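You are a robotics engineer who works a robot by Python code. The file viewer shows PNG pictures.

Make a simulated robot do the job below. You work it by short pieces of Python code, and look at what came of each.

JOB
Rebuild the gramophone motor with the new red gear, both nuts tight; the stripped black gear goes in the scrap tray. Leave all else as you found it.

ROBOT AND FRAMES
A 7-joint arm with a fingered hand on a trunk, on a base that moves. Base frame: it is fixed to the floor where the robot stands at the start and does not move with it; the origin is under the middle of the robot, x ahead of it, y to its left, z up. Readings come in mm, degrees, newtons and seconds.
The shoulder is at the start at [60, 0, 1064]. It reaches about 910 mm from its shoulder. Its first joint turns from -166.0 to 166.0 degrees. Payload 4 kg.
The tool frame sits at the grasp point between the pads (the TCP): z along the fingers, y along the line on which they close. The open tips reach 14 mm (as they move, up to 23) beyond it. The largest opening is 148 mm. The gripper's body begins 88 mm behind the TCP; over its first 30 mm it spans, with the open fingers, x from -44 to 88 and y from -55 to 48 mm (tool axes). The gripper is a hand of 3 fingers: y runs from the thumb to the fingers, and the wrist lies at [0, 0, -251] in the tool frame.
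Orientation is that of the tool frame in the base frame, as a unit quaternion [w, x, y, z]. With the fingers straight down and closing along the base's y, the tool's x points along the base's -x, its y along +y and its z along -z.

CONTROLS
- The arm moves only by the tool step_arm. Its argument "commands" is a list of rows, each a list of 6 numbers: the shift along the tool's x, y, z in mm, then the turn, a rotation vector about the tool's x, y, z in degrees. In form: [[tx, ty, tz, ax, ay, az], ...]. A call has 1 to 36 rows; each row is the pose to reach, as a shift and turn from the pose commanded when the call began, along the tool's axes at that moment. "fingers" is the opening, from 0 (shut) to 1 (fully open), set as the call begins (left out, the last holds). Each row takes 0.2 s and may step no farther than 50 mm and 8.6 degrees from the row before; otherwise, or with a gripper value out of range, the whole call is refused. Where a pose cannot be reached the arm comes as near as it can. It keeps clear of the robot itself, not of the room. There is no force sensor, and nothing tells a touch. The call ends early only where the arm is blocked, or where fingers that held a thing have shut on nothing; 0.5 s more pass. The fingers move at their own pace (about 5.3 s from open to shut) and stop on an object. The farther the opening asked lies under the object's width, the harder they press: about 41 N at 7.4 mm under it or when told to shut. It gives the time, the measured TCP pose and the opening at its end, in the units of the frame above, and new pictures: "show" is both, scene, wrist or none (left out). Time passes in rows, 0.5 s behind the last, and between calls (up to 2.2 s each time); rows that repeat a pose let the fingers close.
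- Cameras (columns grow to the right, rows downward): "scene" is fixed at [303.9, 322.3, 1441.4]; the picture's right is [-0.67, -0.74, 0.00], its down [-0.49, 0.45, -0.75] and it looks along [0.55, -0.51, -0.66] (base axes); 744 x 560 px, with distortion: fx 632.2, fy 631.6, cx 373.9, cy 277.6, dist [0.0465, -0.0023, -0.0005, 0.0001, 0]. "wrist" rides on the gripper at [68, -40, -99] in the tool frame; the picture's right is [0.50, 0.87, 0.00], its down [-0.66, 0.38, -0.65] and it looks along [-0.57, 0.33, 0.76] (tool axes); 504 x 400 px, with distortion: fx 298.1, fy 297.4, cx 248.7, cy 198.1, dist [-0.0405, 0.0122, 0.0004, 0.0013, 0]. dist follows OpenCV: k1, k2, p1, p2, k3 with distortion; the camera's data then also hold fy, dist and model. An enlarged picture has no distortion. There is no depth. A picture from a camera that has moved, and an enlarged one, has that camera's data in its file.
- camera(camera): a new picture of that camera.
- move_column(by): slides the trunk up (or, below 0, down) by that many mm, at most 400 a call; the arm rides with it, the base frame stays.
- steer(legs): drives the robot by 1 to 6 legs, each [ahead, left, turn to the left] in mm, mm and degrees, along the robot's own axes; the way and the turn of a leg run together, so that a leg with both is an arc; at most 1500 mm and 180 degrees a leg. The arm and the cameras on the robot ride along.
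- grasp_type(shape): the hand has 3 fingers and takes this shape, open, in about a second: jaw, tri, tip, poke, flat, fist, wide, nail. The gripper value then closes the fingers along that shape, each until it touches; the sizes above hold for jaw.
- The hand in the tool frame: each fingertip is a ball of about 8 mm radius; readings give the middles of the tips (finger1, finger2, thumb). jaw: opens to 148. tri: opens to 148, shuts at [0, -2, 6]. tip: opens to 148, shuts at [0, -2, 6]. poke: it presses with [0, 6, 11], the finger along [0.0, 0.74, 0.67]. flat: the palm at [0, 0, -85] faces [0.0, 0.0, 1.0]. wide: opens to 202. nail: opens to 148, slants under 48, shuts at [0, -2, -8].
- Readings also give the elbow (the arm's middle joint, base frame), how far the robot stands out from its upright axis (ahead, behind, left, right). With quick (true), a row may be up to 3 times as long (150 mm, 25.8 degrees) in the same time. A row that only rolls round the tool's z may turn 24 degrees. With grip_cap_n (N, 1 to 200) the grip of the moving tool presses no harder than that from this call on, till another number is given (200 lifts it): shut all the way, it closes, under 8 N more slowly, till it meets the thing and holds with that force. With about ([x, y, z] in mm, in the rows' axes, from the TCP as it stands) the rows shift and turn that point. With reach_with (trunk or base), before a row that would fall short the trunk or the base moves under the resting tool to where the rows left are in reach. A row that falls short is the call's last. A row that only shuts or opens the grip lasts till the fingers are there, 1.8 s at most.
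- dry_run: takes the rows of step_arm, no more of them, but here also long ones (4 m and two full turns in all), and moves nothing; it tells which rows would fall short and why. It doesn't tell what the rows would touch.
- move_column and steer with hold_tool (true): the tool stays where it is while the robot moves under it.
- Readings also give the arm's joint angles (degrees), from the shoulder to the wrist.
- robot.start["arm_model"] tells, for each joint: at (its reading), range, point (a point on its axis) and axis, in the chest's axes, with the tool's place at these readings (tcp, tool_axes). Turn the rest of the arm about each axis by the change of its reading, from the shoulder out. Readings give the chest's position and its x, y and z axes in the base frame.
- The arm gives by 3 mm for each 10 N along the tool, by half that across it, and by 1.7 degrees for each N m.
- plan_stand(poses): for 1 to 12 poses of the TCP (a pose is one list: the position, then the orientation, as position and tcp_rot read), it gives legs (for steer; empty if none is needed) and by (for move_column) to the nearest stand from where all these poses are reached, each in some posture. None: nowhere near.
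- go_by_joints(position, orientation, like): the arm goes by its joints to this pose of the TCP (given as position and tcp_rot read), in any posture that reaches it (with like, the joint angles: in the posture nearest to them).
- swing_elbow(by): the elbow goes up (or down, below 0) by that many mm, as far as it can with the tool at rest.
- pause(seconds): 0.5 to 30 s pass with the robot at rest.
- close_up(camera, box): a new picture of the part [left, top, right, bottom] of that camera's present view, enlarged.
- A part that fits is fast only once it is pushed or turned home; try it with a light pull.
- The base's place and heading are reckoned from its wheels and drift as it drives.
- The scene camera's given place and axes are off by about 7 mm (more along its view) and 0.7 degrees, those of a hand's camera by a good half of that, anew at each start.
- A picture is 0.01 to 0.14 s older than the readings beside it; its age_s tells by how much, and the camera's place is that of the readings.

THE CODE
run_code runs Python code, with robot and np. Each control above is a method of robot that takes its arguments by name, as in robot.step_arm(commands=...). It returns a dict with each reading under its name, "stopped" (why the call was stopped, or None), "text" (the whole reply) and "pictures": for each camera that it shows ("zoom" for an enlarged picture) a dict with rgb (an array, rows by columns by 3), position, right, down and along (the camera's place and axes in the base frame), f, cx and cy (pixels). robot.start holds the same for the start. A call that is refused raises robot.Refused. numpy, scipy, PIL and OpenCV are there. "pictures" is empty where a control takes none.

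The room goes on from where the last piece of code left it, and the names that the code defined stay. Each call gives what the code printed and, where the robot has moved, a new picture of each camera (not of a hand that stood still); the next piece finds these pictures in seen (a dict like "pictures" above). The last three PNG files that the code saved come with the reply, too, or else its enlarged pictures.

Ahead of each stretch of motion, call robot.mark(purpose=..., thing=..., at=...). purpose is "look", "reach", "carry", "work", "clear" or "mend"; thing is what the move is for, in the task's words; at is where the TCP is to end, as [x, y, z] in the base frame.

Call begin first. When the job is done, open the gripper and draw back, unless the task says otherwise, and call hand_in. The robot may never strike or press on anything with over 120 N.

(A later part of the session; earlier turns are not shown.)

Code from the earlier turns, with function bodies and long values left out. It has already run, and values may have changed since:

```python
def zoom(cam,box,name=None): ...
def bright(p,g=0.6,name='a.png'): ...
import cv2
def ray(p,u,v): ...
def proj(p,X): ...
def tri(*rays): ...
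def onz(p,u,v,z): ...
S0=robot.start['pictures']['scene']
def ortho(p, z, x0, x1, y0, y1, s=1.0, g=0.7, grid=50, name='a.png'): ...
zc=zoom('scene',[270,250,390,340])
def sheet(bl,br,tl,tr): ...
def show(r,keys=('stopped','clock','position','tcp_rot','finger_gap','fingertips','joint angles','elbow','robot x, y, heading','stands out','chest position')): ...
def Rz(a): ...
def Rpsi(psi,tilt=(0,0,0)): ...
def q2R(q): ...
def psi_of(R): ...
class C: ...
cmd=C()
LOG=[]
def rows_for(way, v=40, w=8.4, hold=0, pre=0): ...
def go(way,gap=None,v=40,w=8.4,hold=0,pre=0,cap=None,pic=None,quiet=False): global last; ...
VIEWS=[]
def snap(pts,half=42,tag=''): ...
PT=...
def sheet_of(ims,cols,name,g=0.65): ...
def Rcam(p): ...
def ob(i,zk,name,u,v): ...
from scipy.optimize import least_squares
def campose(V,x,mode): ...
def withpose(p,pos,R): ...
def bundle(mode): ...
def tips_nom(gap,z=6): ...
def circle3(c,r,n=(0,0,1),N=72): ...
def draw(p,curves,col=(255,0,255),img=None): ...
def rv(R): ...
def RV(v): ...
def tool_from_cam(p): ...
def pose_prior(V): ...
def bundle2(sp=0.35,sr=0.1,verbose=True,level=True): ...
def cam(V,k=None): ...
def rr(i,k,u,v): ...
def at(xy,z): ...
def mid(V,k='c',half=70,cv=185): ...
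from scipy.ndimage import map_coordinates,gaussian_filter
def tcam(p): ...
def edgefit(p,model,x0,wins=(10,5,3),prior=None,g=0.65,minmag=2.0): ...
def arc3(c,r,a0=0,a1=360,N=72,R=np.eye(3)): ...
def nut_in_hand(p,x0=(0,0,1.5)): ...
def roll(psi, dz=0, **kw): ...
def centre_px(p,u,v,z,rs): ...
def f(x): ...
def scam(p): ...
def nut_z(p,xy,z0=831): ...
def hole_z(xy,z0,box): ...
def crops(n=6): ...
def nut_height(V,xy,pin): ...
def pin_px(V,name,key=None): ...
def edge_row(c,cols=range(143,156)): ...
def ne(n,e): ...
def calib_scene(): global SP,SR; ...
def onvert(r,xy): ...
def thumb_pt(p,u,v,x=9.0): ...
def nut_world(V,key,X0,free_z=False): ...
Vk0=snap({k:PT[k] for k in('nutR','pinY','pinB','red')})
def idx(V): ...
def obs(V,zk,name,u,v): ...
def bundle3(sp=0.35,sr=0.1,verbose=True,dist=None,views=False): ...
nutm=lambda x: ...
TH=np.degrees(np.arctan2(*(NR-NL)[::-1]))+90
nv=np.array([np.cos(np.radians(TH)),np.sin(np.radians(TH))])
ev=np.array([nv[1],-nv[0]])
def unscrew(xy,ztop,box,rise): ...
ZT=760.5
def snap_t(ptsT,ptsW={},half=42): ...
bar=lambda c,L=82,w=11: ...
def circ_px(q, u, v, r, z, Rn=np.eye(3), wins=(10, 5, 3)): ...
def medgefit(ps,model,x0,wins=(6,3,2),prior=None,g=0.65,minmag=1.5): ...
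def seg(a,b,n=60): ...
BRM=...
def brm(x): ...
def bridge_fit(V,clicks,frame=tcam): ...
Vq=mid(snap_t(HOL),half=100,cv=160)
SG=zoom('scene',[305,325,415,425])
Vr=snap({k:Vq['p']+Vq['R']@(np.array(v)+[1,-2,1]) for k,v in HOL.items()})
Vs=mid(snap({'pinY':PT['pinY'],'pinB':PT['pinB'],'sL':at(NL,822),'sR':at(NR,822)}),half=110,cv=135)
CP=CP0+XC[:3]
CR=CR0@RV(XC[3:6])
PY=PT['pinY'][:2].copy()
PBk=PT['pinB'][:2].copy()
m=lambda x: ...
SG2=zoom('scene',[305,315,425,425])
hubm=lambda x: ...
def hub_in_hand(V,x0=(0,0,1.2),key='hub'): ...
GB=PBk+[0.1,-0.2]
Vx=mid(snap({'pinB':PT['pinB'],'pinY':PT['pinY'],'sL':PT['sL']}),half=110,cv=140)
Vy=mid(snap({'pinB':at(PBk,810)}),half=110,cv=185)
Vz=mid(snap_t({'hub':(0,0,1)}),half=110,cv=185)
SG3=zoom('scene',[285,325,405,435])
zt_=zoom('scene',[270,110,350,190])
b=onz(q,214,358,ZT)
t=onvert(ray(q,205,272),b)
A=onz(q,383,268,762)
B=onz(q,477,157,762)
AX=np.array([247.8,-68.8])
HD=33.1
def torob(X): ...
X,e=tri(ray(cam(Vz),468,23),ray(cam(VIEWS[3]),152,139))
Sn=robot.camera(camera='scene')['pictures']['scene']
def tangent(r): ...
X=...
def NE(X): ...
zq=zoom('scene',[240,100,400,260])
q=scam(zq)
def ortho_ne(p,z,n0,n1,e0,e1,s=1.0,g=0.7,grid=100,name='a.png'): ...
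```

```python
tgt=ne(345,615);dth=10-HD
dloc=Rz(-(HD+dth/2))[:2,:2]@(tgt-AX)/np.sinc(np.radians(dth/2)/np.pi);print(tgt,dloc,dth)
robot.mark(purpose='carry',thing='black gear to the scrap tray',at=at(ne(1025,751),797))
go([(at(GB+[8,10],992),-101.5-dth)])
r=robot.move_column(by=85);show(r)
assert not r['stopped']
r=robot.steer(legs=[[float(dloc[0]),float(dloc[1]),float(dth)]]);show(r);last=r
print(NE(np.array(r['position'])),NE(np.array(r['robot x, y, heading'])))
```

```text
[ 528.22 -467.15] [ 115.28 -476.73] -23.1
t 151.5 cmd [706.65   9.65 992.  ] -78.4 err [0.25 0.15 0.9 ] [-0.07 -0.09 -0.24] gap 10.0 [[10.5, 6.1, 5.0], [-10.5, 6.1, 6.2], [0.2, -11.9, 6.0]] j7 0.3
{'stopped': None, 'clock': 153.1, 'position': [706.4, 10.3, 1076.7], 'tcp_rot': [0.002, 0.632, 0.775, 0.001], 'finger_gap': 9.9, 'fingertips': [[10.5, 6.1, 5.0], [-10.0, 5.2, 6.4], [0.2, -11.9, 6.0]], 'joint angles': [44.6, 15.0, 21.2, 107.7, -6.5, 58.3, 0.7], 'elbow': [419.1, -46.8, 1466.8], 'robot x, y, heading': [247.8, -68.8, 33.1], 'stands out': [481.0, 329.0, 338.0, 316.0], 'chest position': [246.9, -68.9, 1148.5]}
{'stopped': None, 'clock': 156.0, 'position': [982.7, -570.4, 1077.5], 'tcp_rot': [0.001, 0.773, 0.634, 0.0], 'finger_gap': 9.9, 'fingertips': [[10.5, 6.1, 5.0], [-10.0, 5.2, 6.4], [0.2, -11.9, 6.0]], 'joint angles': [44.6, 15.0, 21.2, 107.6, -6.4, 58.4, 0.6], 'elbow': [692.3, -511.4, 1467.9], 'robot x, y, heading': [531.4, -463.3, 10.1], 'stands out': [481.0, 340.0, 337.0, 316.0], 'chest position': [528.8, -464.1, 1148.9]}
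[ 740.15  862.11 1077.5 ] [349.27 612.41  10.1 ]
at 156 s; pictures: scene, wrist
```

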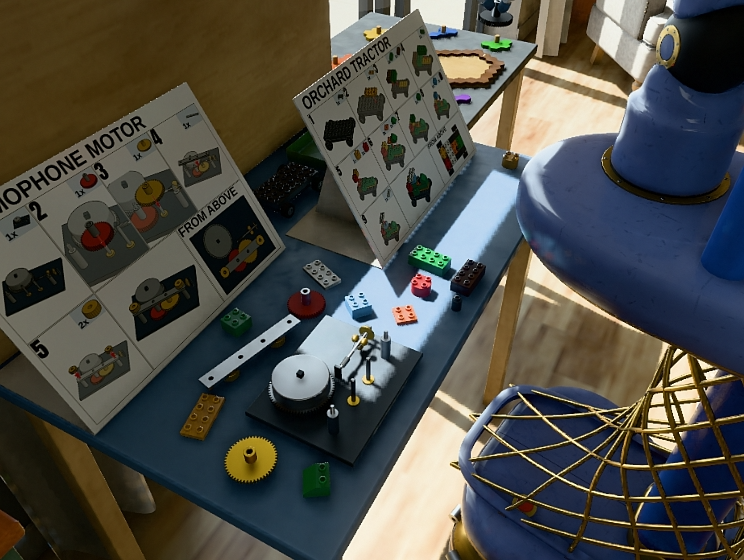

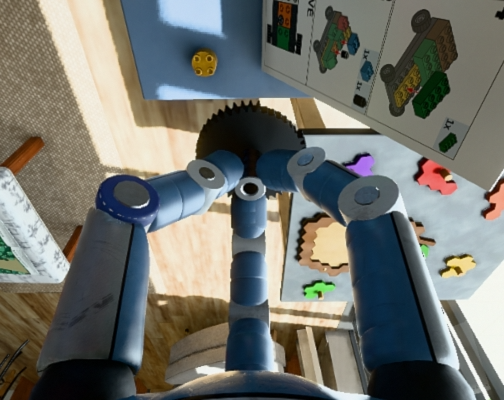

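```python
Wc=robot.camera(camera='wrist')['pictures']['wrist'];Pc,Rc=tool_from_cam(Wc)
cmd.p=(np.array(last['position'])+Pc)/2;cmd.psi=(psi_of(q2R(last['tcp_rot']))+psi_of(Rc))/2;print(cmd.p,cmd.psi)
SM=zoom('scene',[262,325,386,419]);SRD=zoom('scene',[250,255,374,349])
V0=snap({})
for uv in((266,70),(330,100),(495,180)):
    o,d=ray(cam(V0),*uv);t=(897-o[:2]@ev)/(d[:2]@ev);print(NE(o+t*d))
print('table corner',NE(onz(cam(V0),144,99,ZT)),'sheet corner',NE(onz(cam(V0),263,69,762)))
way=[(at(ne(850,800),1090),-101.5),(at(ne(945,760),1088),None),(at(ne(1000,751),1060),None,32)]
rows,_=rows_for(way+[(at(ne(1022,751),1000),None),(at(ne(1025,751),797),None)])
print(robot.dry_run(commands=rows)['text'])
```

```text
[ 982.79 -569.96 1076.6 ] -101.31559301375495
[760.82 897.   796.37]
[821.51 897.   890.8 ]
[ 906.54  897.   1024.12]
table corner [585.17 947.5  760.5 ] sheet corner [758.45 906.49 762.  ]
every row is in reach
fingertips at the last pose, as now bent (base frame): [[1223.0, -362.0, 792.0], [1218.0, -383.0, 791.0], [1203.0, -369.0, 791.0]]
at 156 s; pictures: scene, wrist, 300_zoom.png, 301_zoom.png
```

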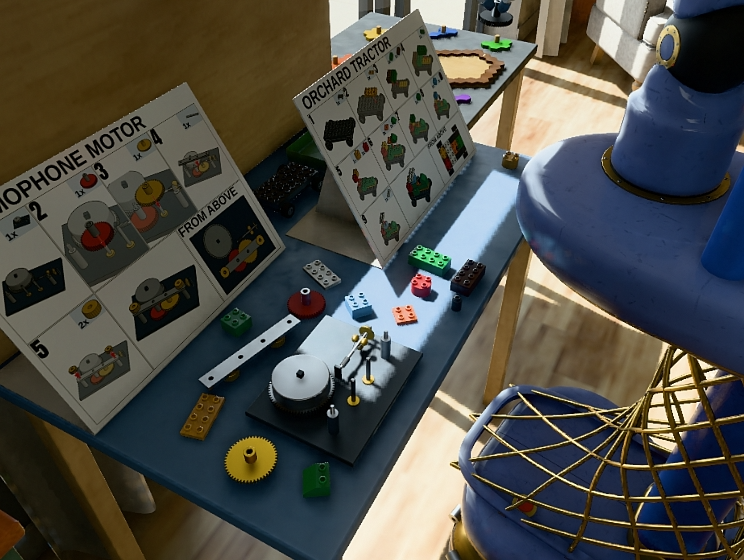

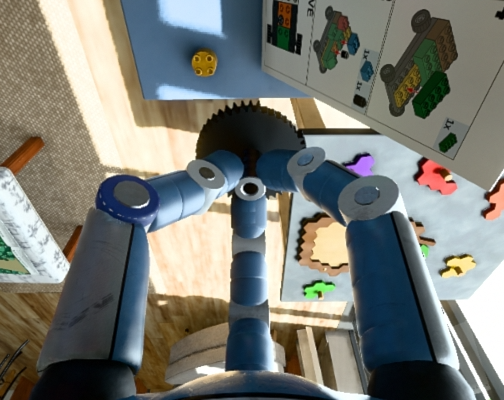

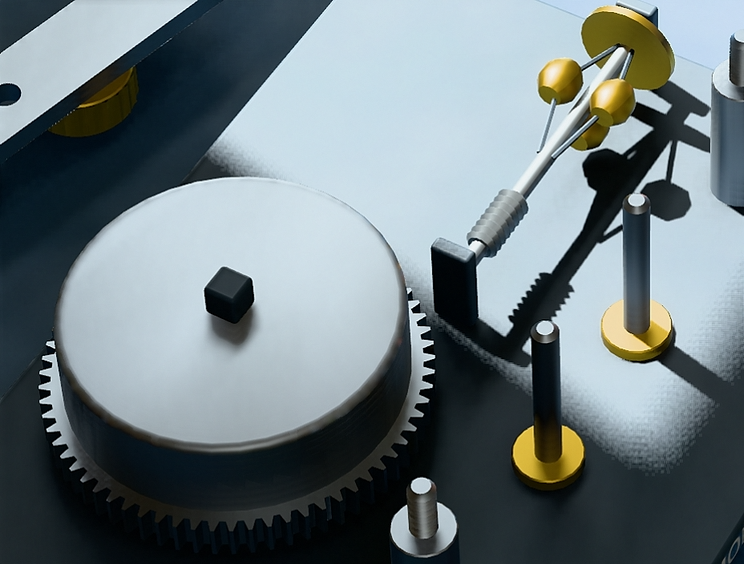

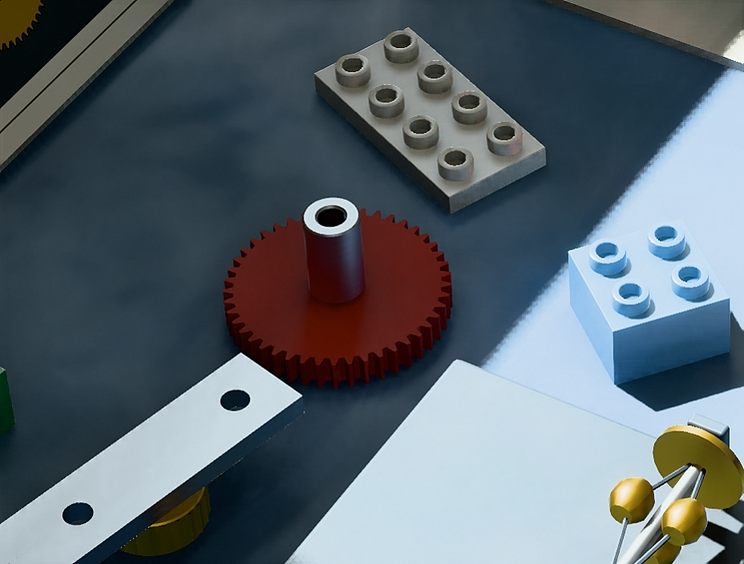

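```python
go(way);show(last)
V1=snap({'tray':at(ne(1025,751),780)},half=90)
sheet_of([cv2.resize(V1['z']['tray']['rgb'],None,fx=2,fy=2,interpolation=cv2.INTER_CUBIC)],1,'a.png',0.5)
ortho_ne(cam(V1),788.5,850,1200,600,1000,2.2,g=0.5,grid=50,name='b.png');
```

```text
t 159.0 cmd [1191.49 -379.95 1060.  ] -101.5 err [-0.29  0.75  1.1 ] [-0.18 -0.15  0.22] gap 10.4 [[10.7, 4.9, 4.9], [-10.0, 5.2, 5.7], [0.2, -11.9, 6.0]] j7 25.2
{'stopped': None, 'clock': 159.0, 'position': [1191.2, -379.2, 1061.1], 'tcp_rot': [0.002, 0.773, 0.634, 0.0], 'finger_gap': 10.4, 'fingertips': [[10.7, 4.9, 4.9], [-10.0, 5.2, 5.7], [0.2, -11.9, 6.0]], 'joint angles': [11.5, 52.0, 20.1, 49.4, -16.1, 80.7, 25.2], 'elbow': [874.6, -449.1, 1330.5], 'robot x, y, heading': [531.3, -462.9, 10.1], 'stands out': [718.0, 340.0, 338.0, 316.0], 'chest position': [529.6, -463.4, 1150.6]}
at 159 s; pictures: scene, wrist, a.png, b.png
```

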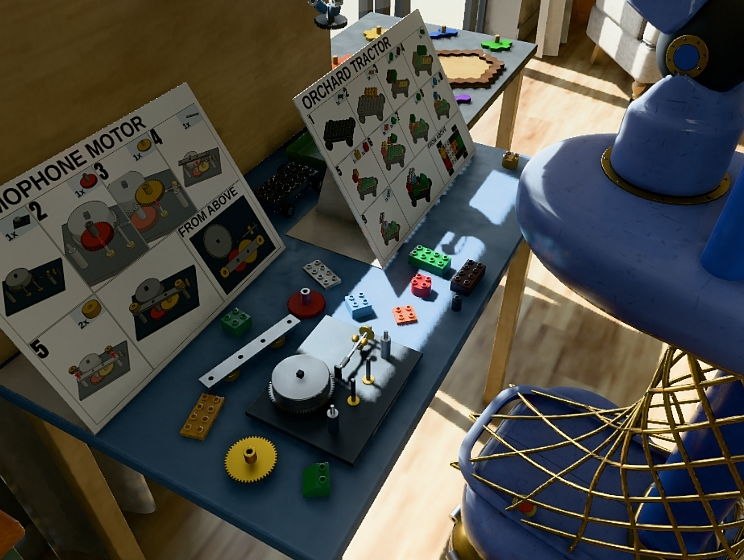

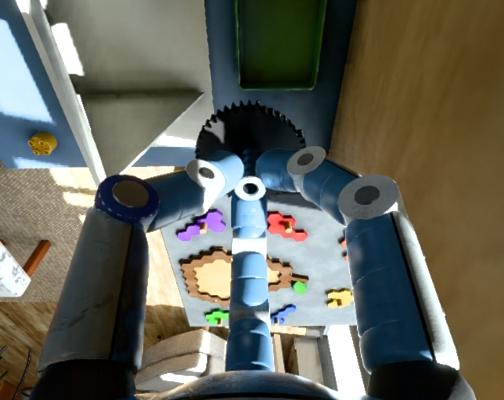

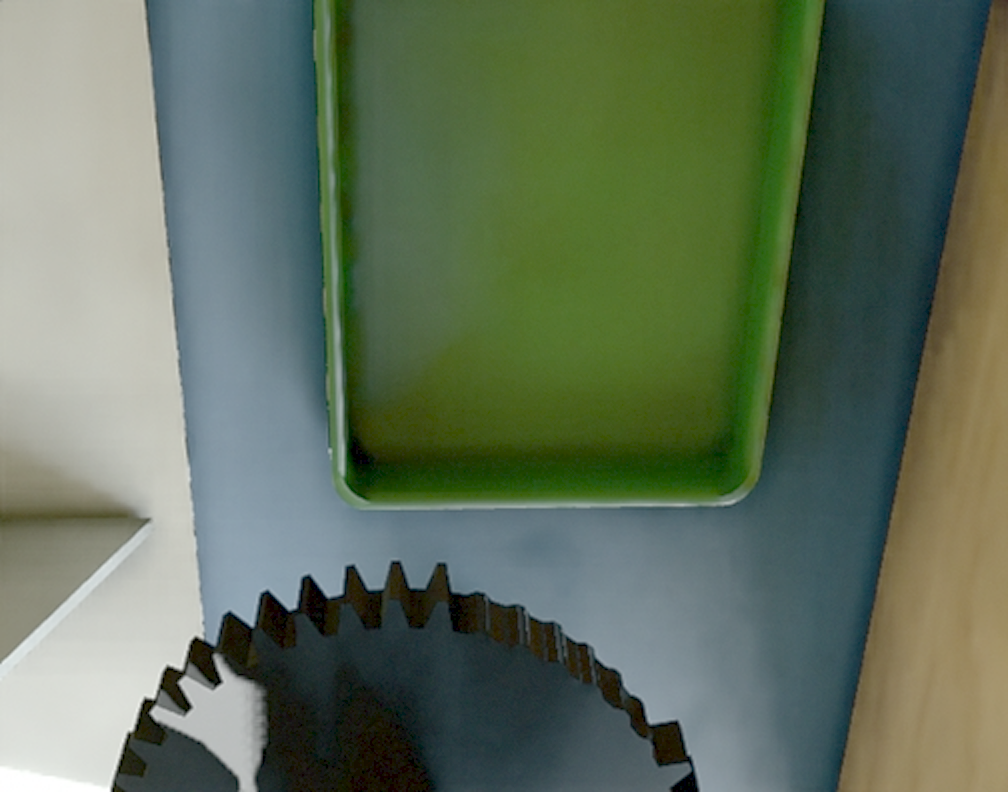

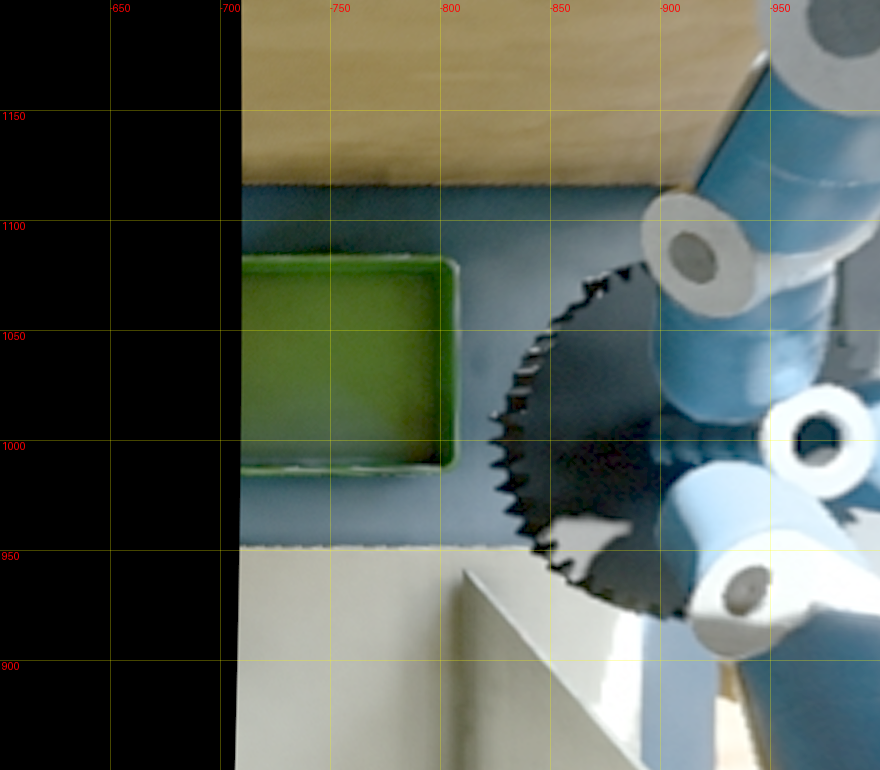

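```python
TR=ne(1029,751)
robot.mark(purpose='carry',thing='black gear to the scrap tray',at=at(TR,796))
go([(at(ne(1020,751),1015),None,25),(at(TR,950),None,33),(at(TR,845),None,35)]);show(last)
def forearm_gap(r):
    E=NE(np.array(r['elbow']));Wp=NE(np.array(r['position'])+[0,0,251]);s=np.linspace(0,1,200)[:,None];X=E+(Wp-E)*s
    return np.min(np.hypot(X[:,0]-907,X[:,2]-1028))
print('forearm axis to sheet top',forearm_gap(last))
V2=snap({});ortho_ne(cam(V2),788.5,900,1150,650,900,3,g=0.5,grid=50,name='b.png');bright(zoom('scene',[230,0,490,200]),0.6,'a.png')
```

```text
t 160.8 cmd [1218.87 -370.4   845.  ] -101.5 err [-0.27 -1.1   1.7 ] [-0.16  0.02  0.14] gap 10.3 [[11.4, 5.6, 5.3], [-9.4, 4.9, 6.0], [0.2, -11.9, 6.0]] j7 26.4
{'stopped': None, 'clock': 160.8, 'position': [1218.6, -371.5, 846.7], 'tcp_rot': [0.001, 0.774, 0.634, -0.001], 'finger_gap': 10.3, 'fingertips': [[11.4, 5.6, 5.3], [-9.4, 4.9, 6.0], [0.2, -11.9, 6.0]], 'joint angles': [9.6, 74.3, 18.9, 44.1, -20.5, 64.0, 26.4], 'elbow': [920.0, -440.3, 1210.0], 'robot x, y, heading': [531.3, -462.9, 10.1], 'stands out': [746.0, 340.0, 338.0, 316.0], 'chest position': [529.5, -463.5, 1150.7]}
forearm axis to sheet top 107.38514938754075
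at 161 s; pictures: scene, wrist, b.png, a.png
```

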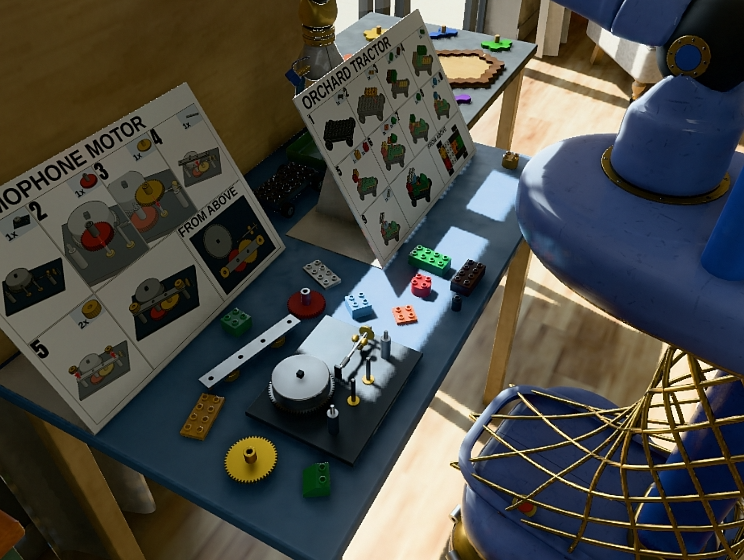

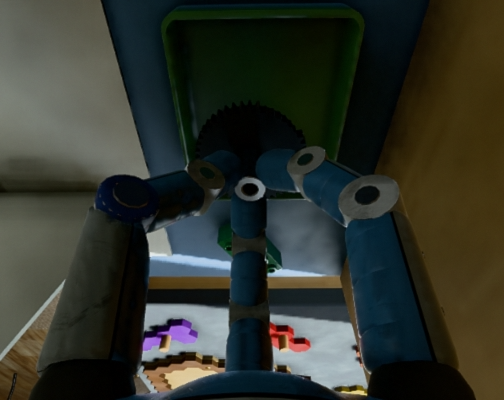

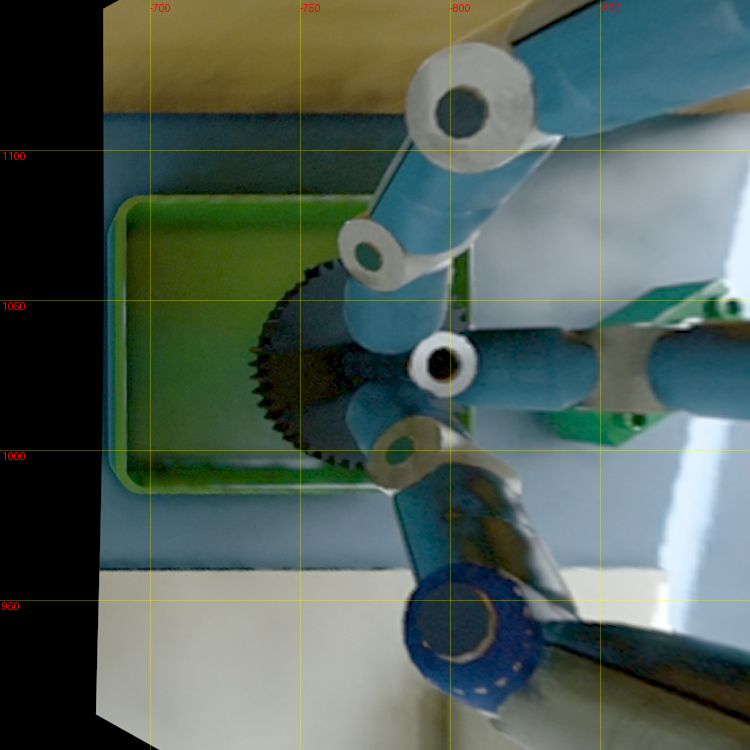

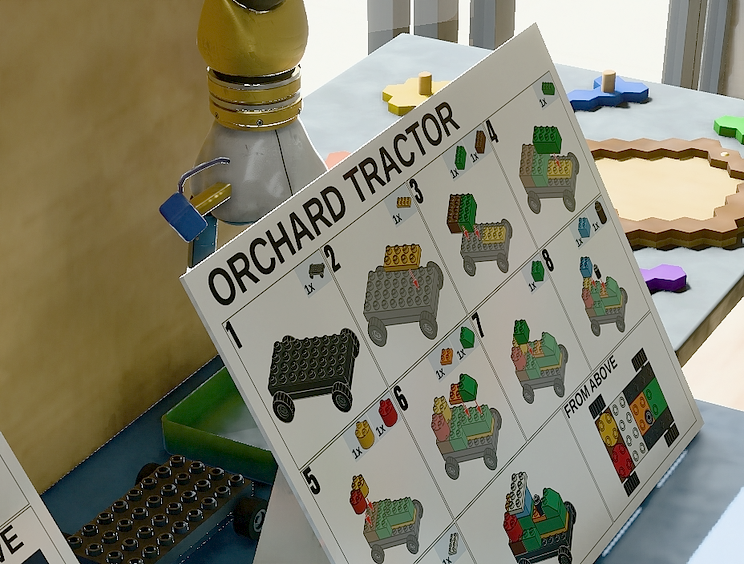

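```python
go([(at(TR,806),None,20),(at(TR,795.2),None,3.7)]);print('forearm',forearm_gap(last))
V3=mid(snap_t({'hub':(0,0,1)}),half=110,cv=185);s3=zoom('scene',[230,0,490,200])
robot.mark(purpose='clear',thing='black gear',at=at(ne(850,800),1090))
go([(at(TR,850),None,19)],gap=27,pre=1)
V4=snap({})
go([(at(TR,950),None,35),(at(ne(1020,751),1015),None,33),(at(ne(995,751),1056),None,25),(at(ne(945,745),1074),None,28)])
V5=snap({'lab':at(ne(985,750),775)},half=50)
sheet_of([V3['full']['rgb'],V4['full']['rgb'],V5['full']['rgb']]+[z['rgb'] for z in V5['z'].values()],2,'a.png',0.5);bright(s3,0.6,'b.png')
```

```text
t 162.1 cmd [1218.87 -370.4   795.2 ] -101.5 err [-0.67  0.5   0.8 ] [-0.18 -0.14  0.14] gap 10.2 [[11.4, 5.6, 5.3], [-11.7, 6.2, 6.4], [0.4, -12.3, 5.0]] j7 25.9
forearm 64.62420972542006
t 164.2 cmd [1218.87 -370.4   850.  ] -101.5 err [ 1.53 -0.6   2.1 ] [-0.18 -0.14  0.14] gap 26.7 [[18.6, 10.6, 6.1], [-19.5, 11.0, 6.3], [0.8, -21.2, 6.2]] j7 26.1
t 166.5 cmd [1137.58 -392.39 1074.  ] -101.5 err [-1.08 -0.11  0.5 ] [-0.11 -0.23  0.22] gap 26.7 [[18.6, 10.6, 6.1], [-19.5, 11.0, 6.3], [0.8, -21.2, 6.2]] j7 27.0
at 166 s; pictures: scene, wrist, a.png, b.png
```

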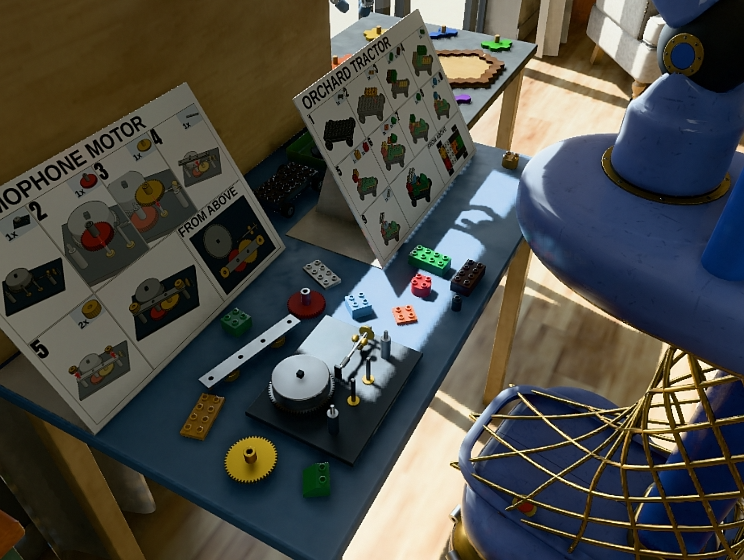

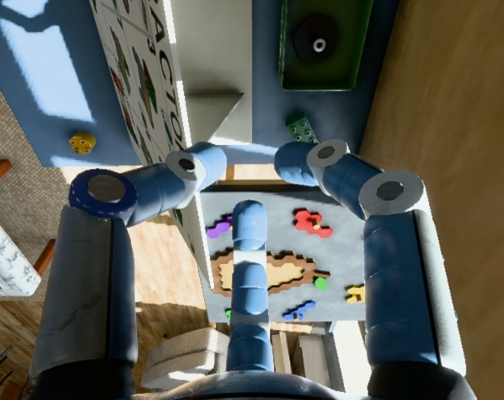

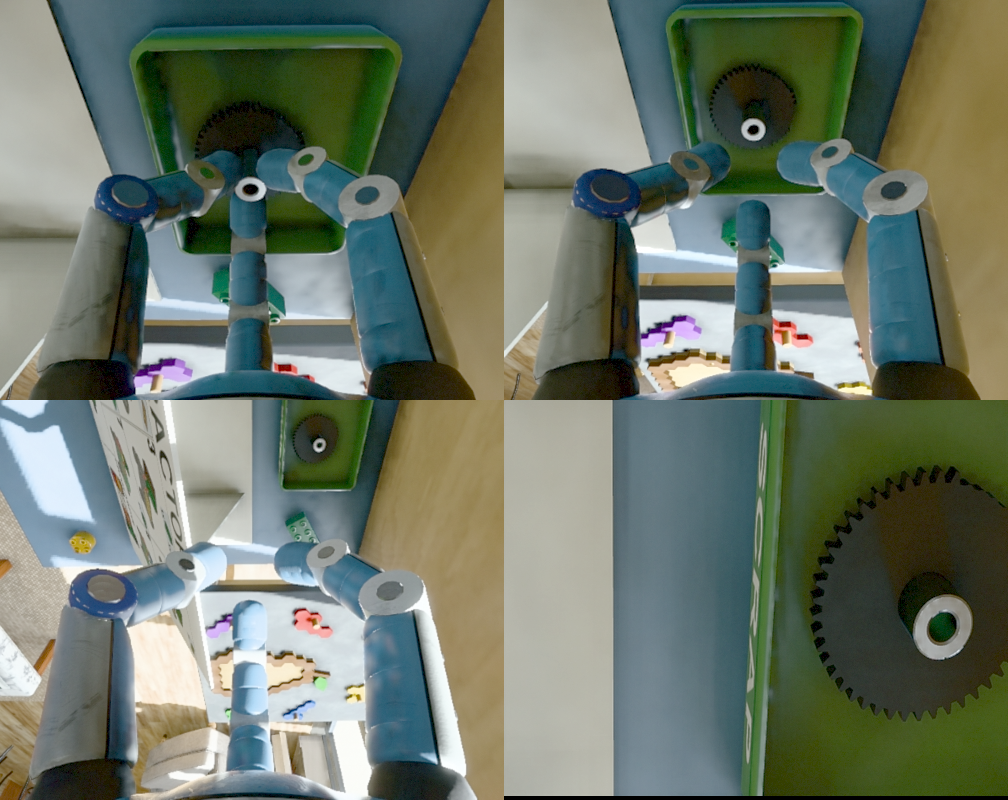

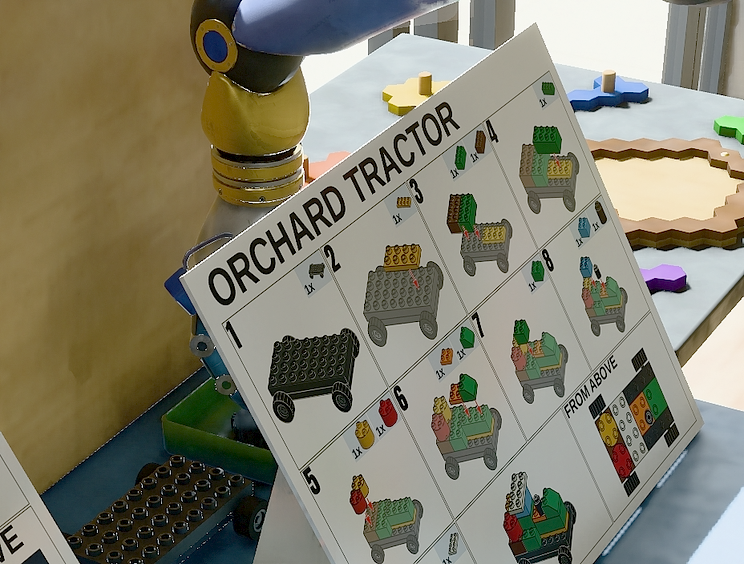

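```python
x_,y_,h_=last['robot x, y, heading']
dl=Rz(-h_)[:2,:2]@(np.array([275.,-138.])-[x_,y_]);print(dl)
robot.mark(purpose='reach',thing='red gear',at=at(PT['red'],793))
r=robot.steer(legs=[[float(dl[0]),float(dl[1]),0]]);show(r);last=r
def gear_outline(N,m=1.25,a0=0,a1=360,per=3):
    rp=N*m/2;rt=rp+m;rr_=rp-1.15*m;p=2*np.pi/N;out=[]
    for k in range(N):
        a=k*p
        if (np.degrees(a)-a0)%360>(a1-a0): continue
        P=lambda r,t:[r*np.cos(a+t*p),r*np.sin(a+t*p),0]
        for s in(-1,1): out.append(seg(P(rr_+0.5,s*0.30),P(rt-0.3,s*0.135),per))
    return out
def phase(q,c,z,N,a0=0,a1=360,R=np.eye(3),m=1.25,plot=False):
    # azimuth of a tooth (deg, mod pitch): teeth have the colour of the disc just inside them
    rp=N*m/2;t=np.radians(np.arange(a0,a1,0.1));im=(q['rgb']/255.)**0.5*255
    def samp(r):
        uv=proj(q,np.array(at(c,z))+np.stack([r*np.cos(t),r*np.sin(t),0*t],1)@R.T)
        return np.stack([map_coordinates(im[...,k],[uv[:,1],uv[:,0]],order=1,mode='nearest') for k in range(3)],1)
    ref=gaussian_filter(samp(rp-2.6),(20,0));s=0
    for r in(rp-0.4,rp,rp+0.4): s=s+np.exp(-np.linalg.norm(samp(r)-ref,axis=1)**2/18.**2)
    F=np.sum((s-s.mean())*np.hanning(len(t))*np.exp(1j*N*t))/np.hanning(len(t)).sum()
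    return round(float(np.degrees(np.angle(F))/N%(360/N)),2),round(float(abs(F)),2)
m=lambda x:[arc3([x[0],x[1],x[2]],x[3])]
print('barrel',medgefit([scam(SM),cam(VIEWS[1],'sq'),cam(VIEWS[0],'sq')],m,[756.4,39.4,804,37],(12,6,3)))
BA=np.array([756.4,39.4]);print(np.linalg.norm(BA-PBk))
for nm,p in(('SG',SG),('SG2',SG2),('SG3',SG3),('SM',SM)): print(nm,'barrel',phase(scam(p),BA,783.8,68,130,240))
print('barrel wrist',phase(cam(Vx,'c'),BA,783.8,68,240,300),phase(cam(Vs,'c'),BA,783.8,68,200,290))
print('black',phase(scam(SG),PBk,783.8,44,50,150),phase(scam(SG2),PBk,783.8,44,50,150),phase(cam(Vx,'c'),PBk,783.8,44,-90,0))
print('yellow',phase(scam(SG),PY,793.3,48,140,330),phase(cam(Vs,'c'),PY,793.3,48,170,330))
RC=np.array([890.2,-71.6]);print('red',phase(scam(SRD),RC,768.5,44,0,270),phase(scam(zc),RC,768.5,44,0,270))
```

```text
[-195.35  364.81]
{'stopped': None, 'clock': 169.8, 'position': [879.9, -69.3, 1075.5], 'tcp_rot': [0.002, 0.774, 0.633, 0.0], 'finger_gap': 26.7, 'fingertips': [[18.6, 10.6, 6.1], [-19.5, 11.0, 6.3], [0.8, -21.2, 6.2]], 'joint angles': [17.2, 39.3, 22.9, 71.0, -15.1, 72.5, 26.9], 'elbow': [568.7, -147.3, 1390.6], 'robot x, y, heading': [270.8, -138.5, 10.0], 'stands out': [666.0, 325.0, 338.0, 292.0], 'chest position': [271.3, -140.1, 1148.5]}
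barrel (array([756.34,  39.02, 805.27,  36.54]), 116, 157)
70.08180276433411
SG barrel (4.31, 0.26)
SG2 barrel (4.33, 0.25)
SG3 barrel (4.36, 0.28)
SM barrel (4.29, 0.33)
barrel wrist (5.05, 0.43) (4.75, 0.21)
black (1.58, 0.71) (1.61, 0.71) (5.32, 0.38)
yellow (7.09, 0.45) (6.99, 0.39)
red (1.41, 0.49) (1.47, 0.53)
at 170 s; pictures: scene, wrist
```

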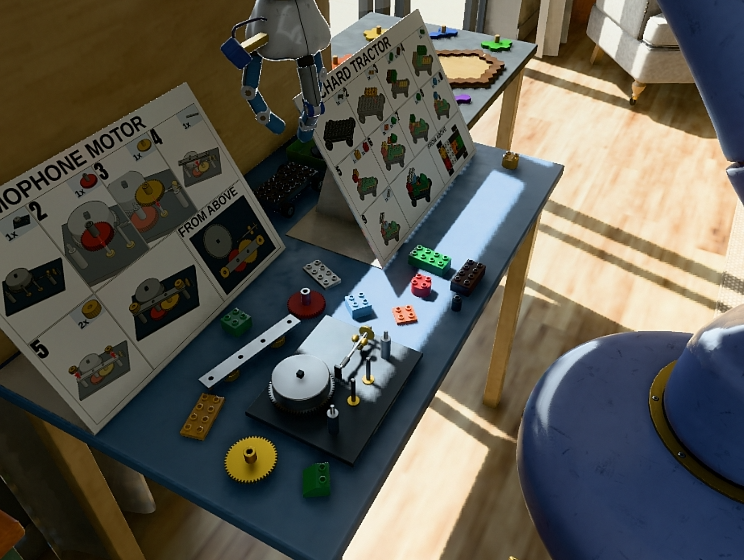

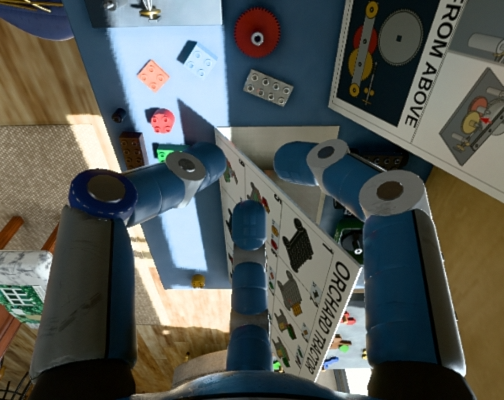

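```python
Wc=robot.camera(camera='wrist')['pictures']['wrist'];Pc,Rc=tool_from_cam(Wc)
cmd.p=(np.array(last['position'])+Pc)/2;cmd.p[2]=1075;cmd.psi=(psi_of(q2R(last['tcp_rot']))+psi_of(Rc))/2;print(cmd.p,cmd.psi)
# where the parked bridge lies (world frame of the first stand)
P,R=pose_prior(Vq);xq=np.array([1.21,-8.54,1.78,-2.03,-0.14,-1.16])
Rb=R@RV(xq[3:]);azb=np.degrees(np.arctan2(Rb[1,0],Rb[0,0]));cb=P+R@xq[:3];print(cb,azb)
brw=lambda x:[c@Rz(x[3]).T+x[:3] for c in BRM]
BRP,n1,n2=medgefit([cam(Vr,k) for k in Vr['z']],brw,[*cb,azb],(20,12,6,3));print('bridge parked',BRP,n1,n2)
for i,d in enumerate((-70,-20,20,70)): PT['b%d'%i]=BRP[:3]+Rz(BRP[3])@[d,0,0]
V6=snap({k:PT[k] for k in('red','sR')})
go([(at(RC-[4,0],900),25),(at(RC,832),55)])
V7=mid(snap({k:PT[k] for k in('red','b0','b1','b2','b3','pinY','pinB','sL')}),half=110,cv=140);print(list(V6['z']),list(V7['z']))
sheet_of([draw(cam(V,k),[PT[k]] if k in PT else []) for V in(V6,V7) for k in V['z']],3,'a.png',0.55)
```

```text
[ 879.82  -69.15 1075.  ] -101.38683752677306
[856.85  48.24 781.1 ] -84.5988543520703
bridge parked [856.78  48.99 781.48 -84.2 ] 421 435
t 174.7 cmd [890.2 -71.6 832. ] 55 err [ 1.6 -0.9  0. ] [ 0.05 -0.1   0.03] gap 26.7 [[18.6, 10.6, 6.1], [-19.5, 11.0, 6.3], [0.8, -21.2, 6.2]] j7 -109.6
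['red', 'sR'] ['red', 'b0', 'b1', 'b2', 'b3', 'c']
at 175 s; pictures: scene, wrist, a.png
```

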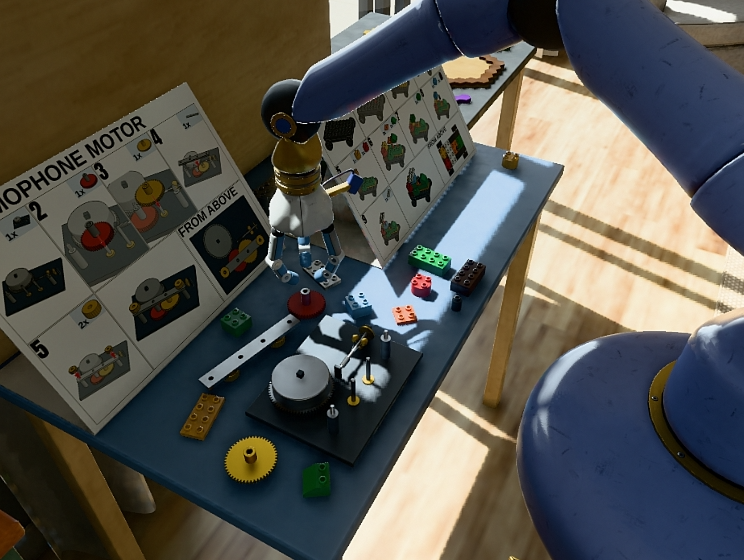

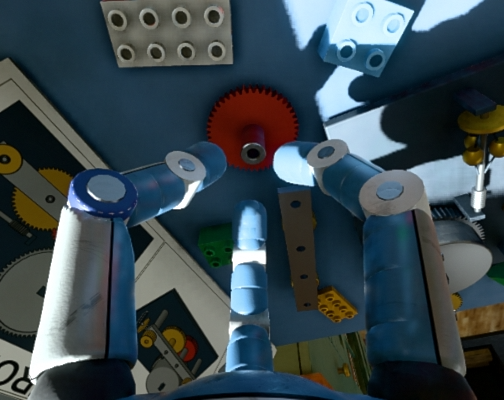

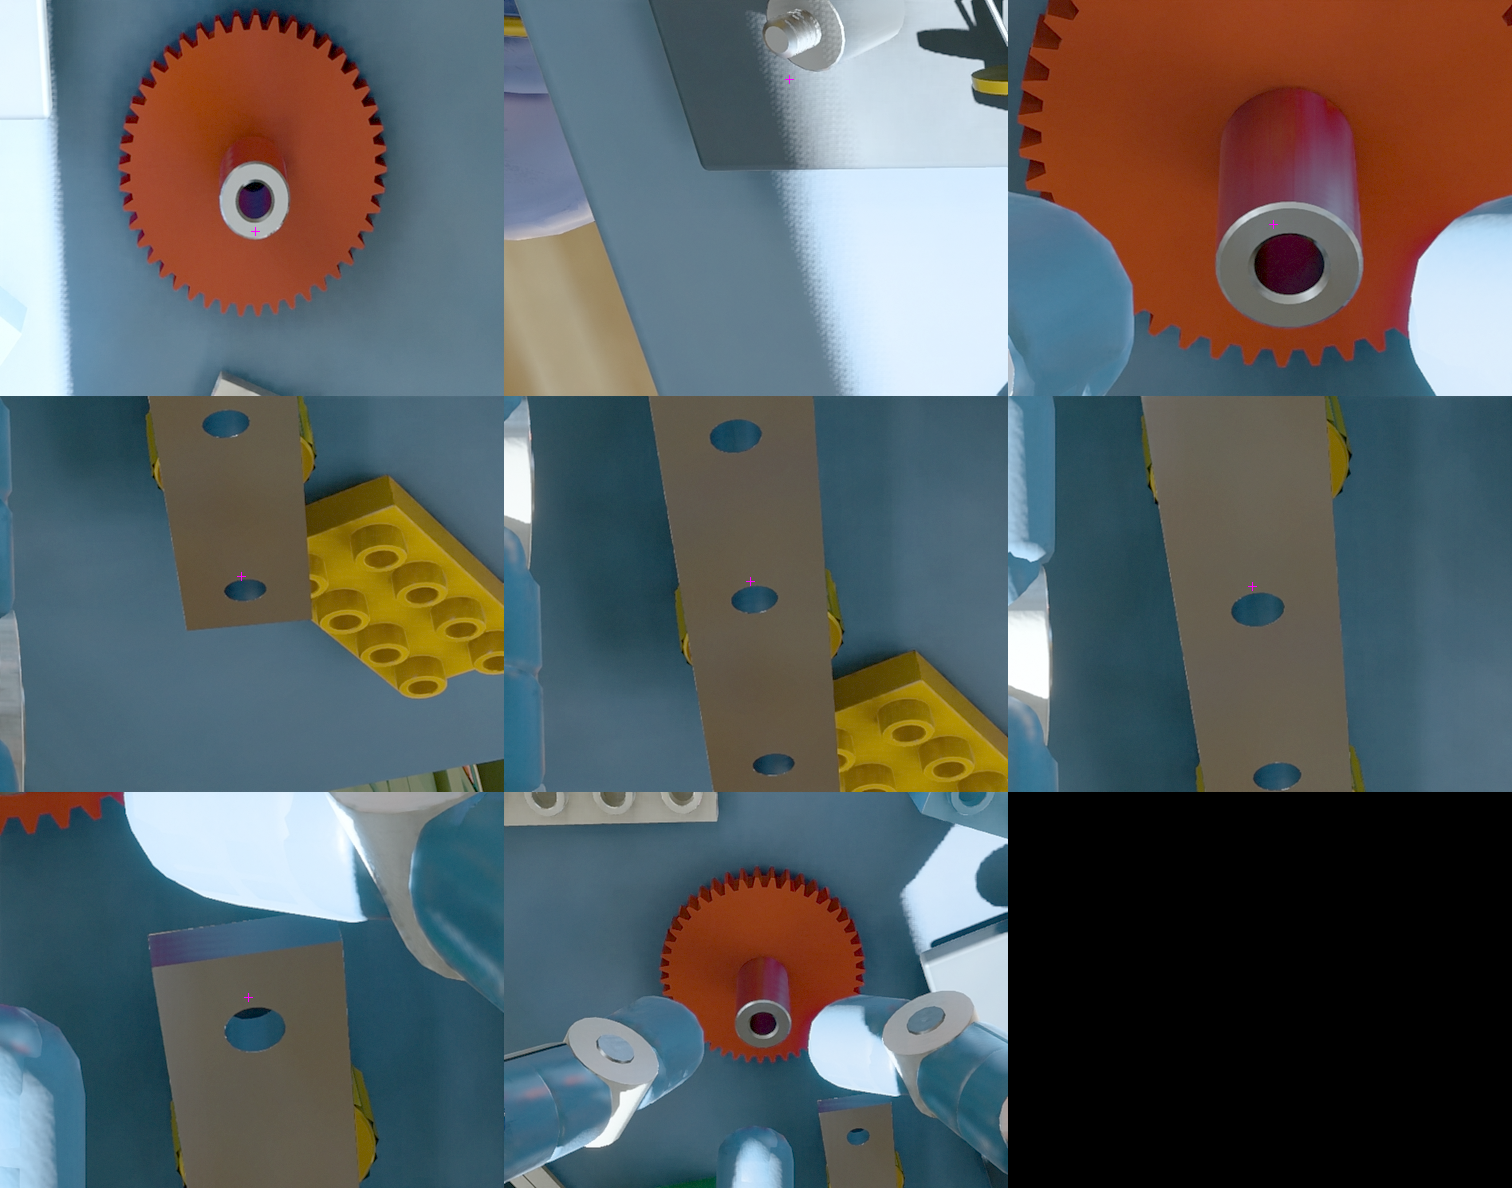

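```python
D=[(V6,'red',254.5,200.5),(V6,'sR',778.5-504,39.5),(V7,'red',1289.5-1008,267),(V7,'b0',245,590-396),(V7,'b1',754.5-504,599.5-396),(V7,'b2',1257.5-1008,609.5-396),(V7,'b3',255,1029.5-792)]
CEN=np.array([800.,-30,0])
def odo(x,P,R): return Rz(x[2])@(P-CEN)+CEN+[x[0],x[1],0],Rz(x[2])@R
pri=[pose_prior(V6),pose_prior(V7)]
def f(x):
    out=[]
    for V,k,u,v in D:
        j=0 if V is V6 else 1;d=x[3+6*j:][:6];P,R=odo(x,pri[j][0]+d[:3],RV(d[3:])@pri[j][1])
        X=np.array(PT[k])+(x[15:18] if k=='red' else x[18:21] if k[0]=='b' else 0)
        out+=list(proj(withpose(V['z'][k],P+R@CP,R@CR),X)[0]-[u,v])
    return np.array(out+list((x[3:15].reshape(2,6)/[.4,.4,.4,.1,.1,.1]).ravel())+list(x[15:18]/0.8)+list(x[18:21]/0.5))
s=least_squares(f,np.zeros(21));print(s.x,2*s.cost)
ODO=s.x[:3].copy();PT['red']=np.array(PT['red'])+s.x[15:18];RC=PT['red'][:2].copy();print(PT['red'])
P,R=odo(ODO,cmd.p,Rpsi(cmd.psi));cmd.p=P;cmd.psi+=ODO[2]
Pt,Rt=odo(ODO,pri[1][0]+s.x[9:12],RV(s.x[12:15])@pri[1][1]);print('cmd',cmd.p,cmd.psi,'true',Pt,psi_of(Rt))
def reading(r): return odo(ODO,np.array(r['position']),q2R(r['tcp_rot']))
def go(way,gap=None,v=40,w=8.4,hold=0,pre=0,cap=None,quiet=False):
    global last
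    rows,end=rows_for(way,v,w,hold,pre)
    assert len(rows)<=36,len(rows)
    kw={}
    if gap is not None: kw['fingers']=float(np.clip(gap/148.,0,1))
    if cap is not None: kw['grip_cap_n']=cap
    r=robot.step_arm(commands=rows,**kw);last=r
    cmd.p,cmd.psi,cmd.tilt=end
    LOG.append((cmd.p.copy(),cmd.psi,{k:v for k,v in r.items() if k!='pictures'}))
    P,R=reading(r)
    if not quiet: print('t',r['clock'],'cmd',cmd.p,round(cmd.psi,1),'err',P-cmd.p,rv(R@Rpsi(cmd.psi,cmd.tilt).T),'gap',r['finger_gap'],r['fingertips'],'j7',r['joint angles'][6])
    if r['stopped']: print('STOPPED',r['text']); raise RuntimeError('stopped')
    return r
_snap=snap
def snap(pts,half=42,tag=''):
    pts={k:Rz(-ODO[2])@(np.array(X,float)-CEN-[ODO[0],ODO[1],0])+CEN for k,X in pts.items()}
    V=_snap(pts,half,tag);V['odo']=ODO.copy();return V
def pose_prior(V):
    o=V.get('odo',np.zeros(3));Pc,Rc=odo(o,*tool_from_cam(V['full']));Pm,Rm=odo(o,V['meas'],V['Rm'])
    dp=((Pm-V['p'])+(Pc-V['p']))/3;dr=(rv(Rm@V['R'].T)+rv(Rc@V['R'].T))/3
    return V['p']+dp,RV(dr)@V['R']
```

```text
[ 1.36 -5.58  0.03  0.2  -0.02 -0.01 -0.01 -0.06  0.01 -0.2   0.02  0.14  0.04  0.02 -0.01 -0.05 -0.31 -0.13  0.17  0.04 -0.17] 1.9558385685861546
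[890.44 -71.56 792.3 ]
cmd [891.58 -77.12 832.  ] 55.0329534722728 true [892.01 -77.84 831.99] 55.03893720411574
at 175 s; pictures: none, as the robot has not moved
```

```python
cmd.p=cmd.p+[0.3,-0.5,0]
robot.mark(purpose='reach',thing='red gear',at=at(RC,793))
go([(at(RC,814),None,19),(at(RC,792.6),None,7.5)])
V8=mid(snap({'hub':PT['red']}),half=110,cv=185)
go([(None,None)],gap=0,cap=14)
V9=mid(snap_t({'hub':(0,0,1)}),half=110,cv=185)
robot.mark(purpose='carry',thing='red gear',at=at(PBk,808.3))
go([(at(RC,808),None,5.2),(at(RC,845),None,19),(at(RC+[-18,7],868),None,30),(at(PBk+[22,-8],872),None,32),(at(PBk,866),55.2,13),(at(PBk,856),None,6)])
V10=mid(snap_t({'hub':(0,0,1)},{'pinY':PT['pinY'],'sL':PT['sL'],'wY':at(PY,776)}),half=70,cv=152)
S10=zoom('scene',[295,335,419,429])
sheet_of([V8['z']['hub']['rgb']]+[draw(cam(V10,k),[PT[k]] if k in PT else []) for k in V10['z']],3,'a.png',0.55);bright(S10,0.5,'b.png');print(list(V10['z']))
```

```text
t 176.2 cmd [890.44 -71.56 792.6 ] 55.0 err [-0.06 -0.66 -0.4 ] [0.   0.   0.03] gap 26.7 [[18.6, 10.6, 6.1], [-19.5, 11.0, 6.3], [0.8, -21.2, 6.2]] j7 -108.6
t 177.4 cmd [890.44 -71.56 792.6 ] 55.0 err [-0.06 -0.46 -0.7 ] [-0.1  -0.05  0.03] gap 10.5 [[11.0, 7.0, 5.2], [-11.4, 7.0, 5.2], [0.0, -12.1, 5.2]] j7 -108.5
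t 181.2 cmd [698.55  -0.15 856.  ] 55.2 err [-1.01 -0.58 -0.9 ] [ 0.15 -0.05 -0.14] gap 9.2 [[10.8, 5.6, 5.5], [-11.1, 6.1, 5.9], [0.0, -12.1, 5.2]] j7 -75.4
['hub', 'pinY', 'sL', 'wY', 'c']
at 181 s; pictures: scene, wrist, a.png, b.png
```

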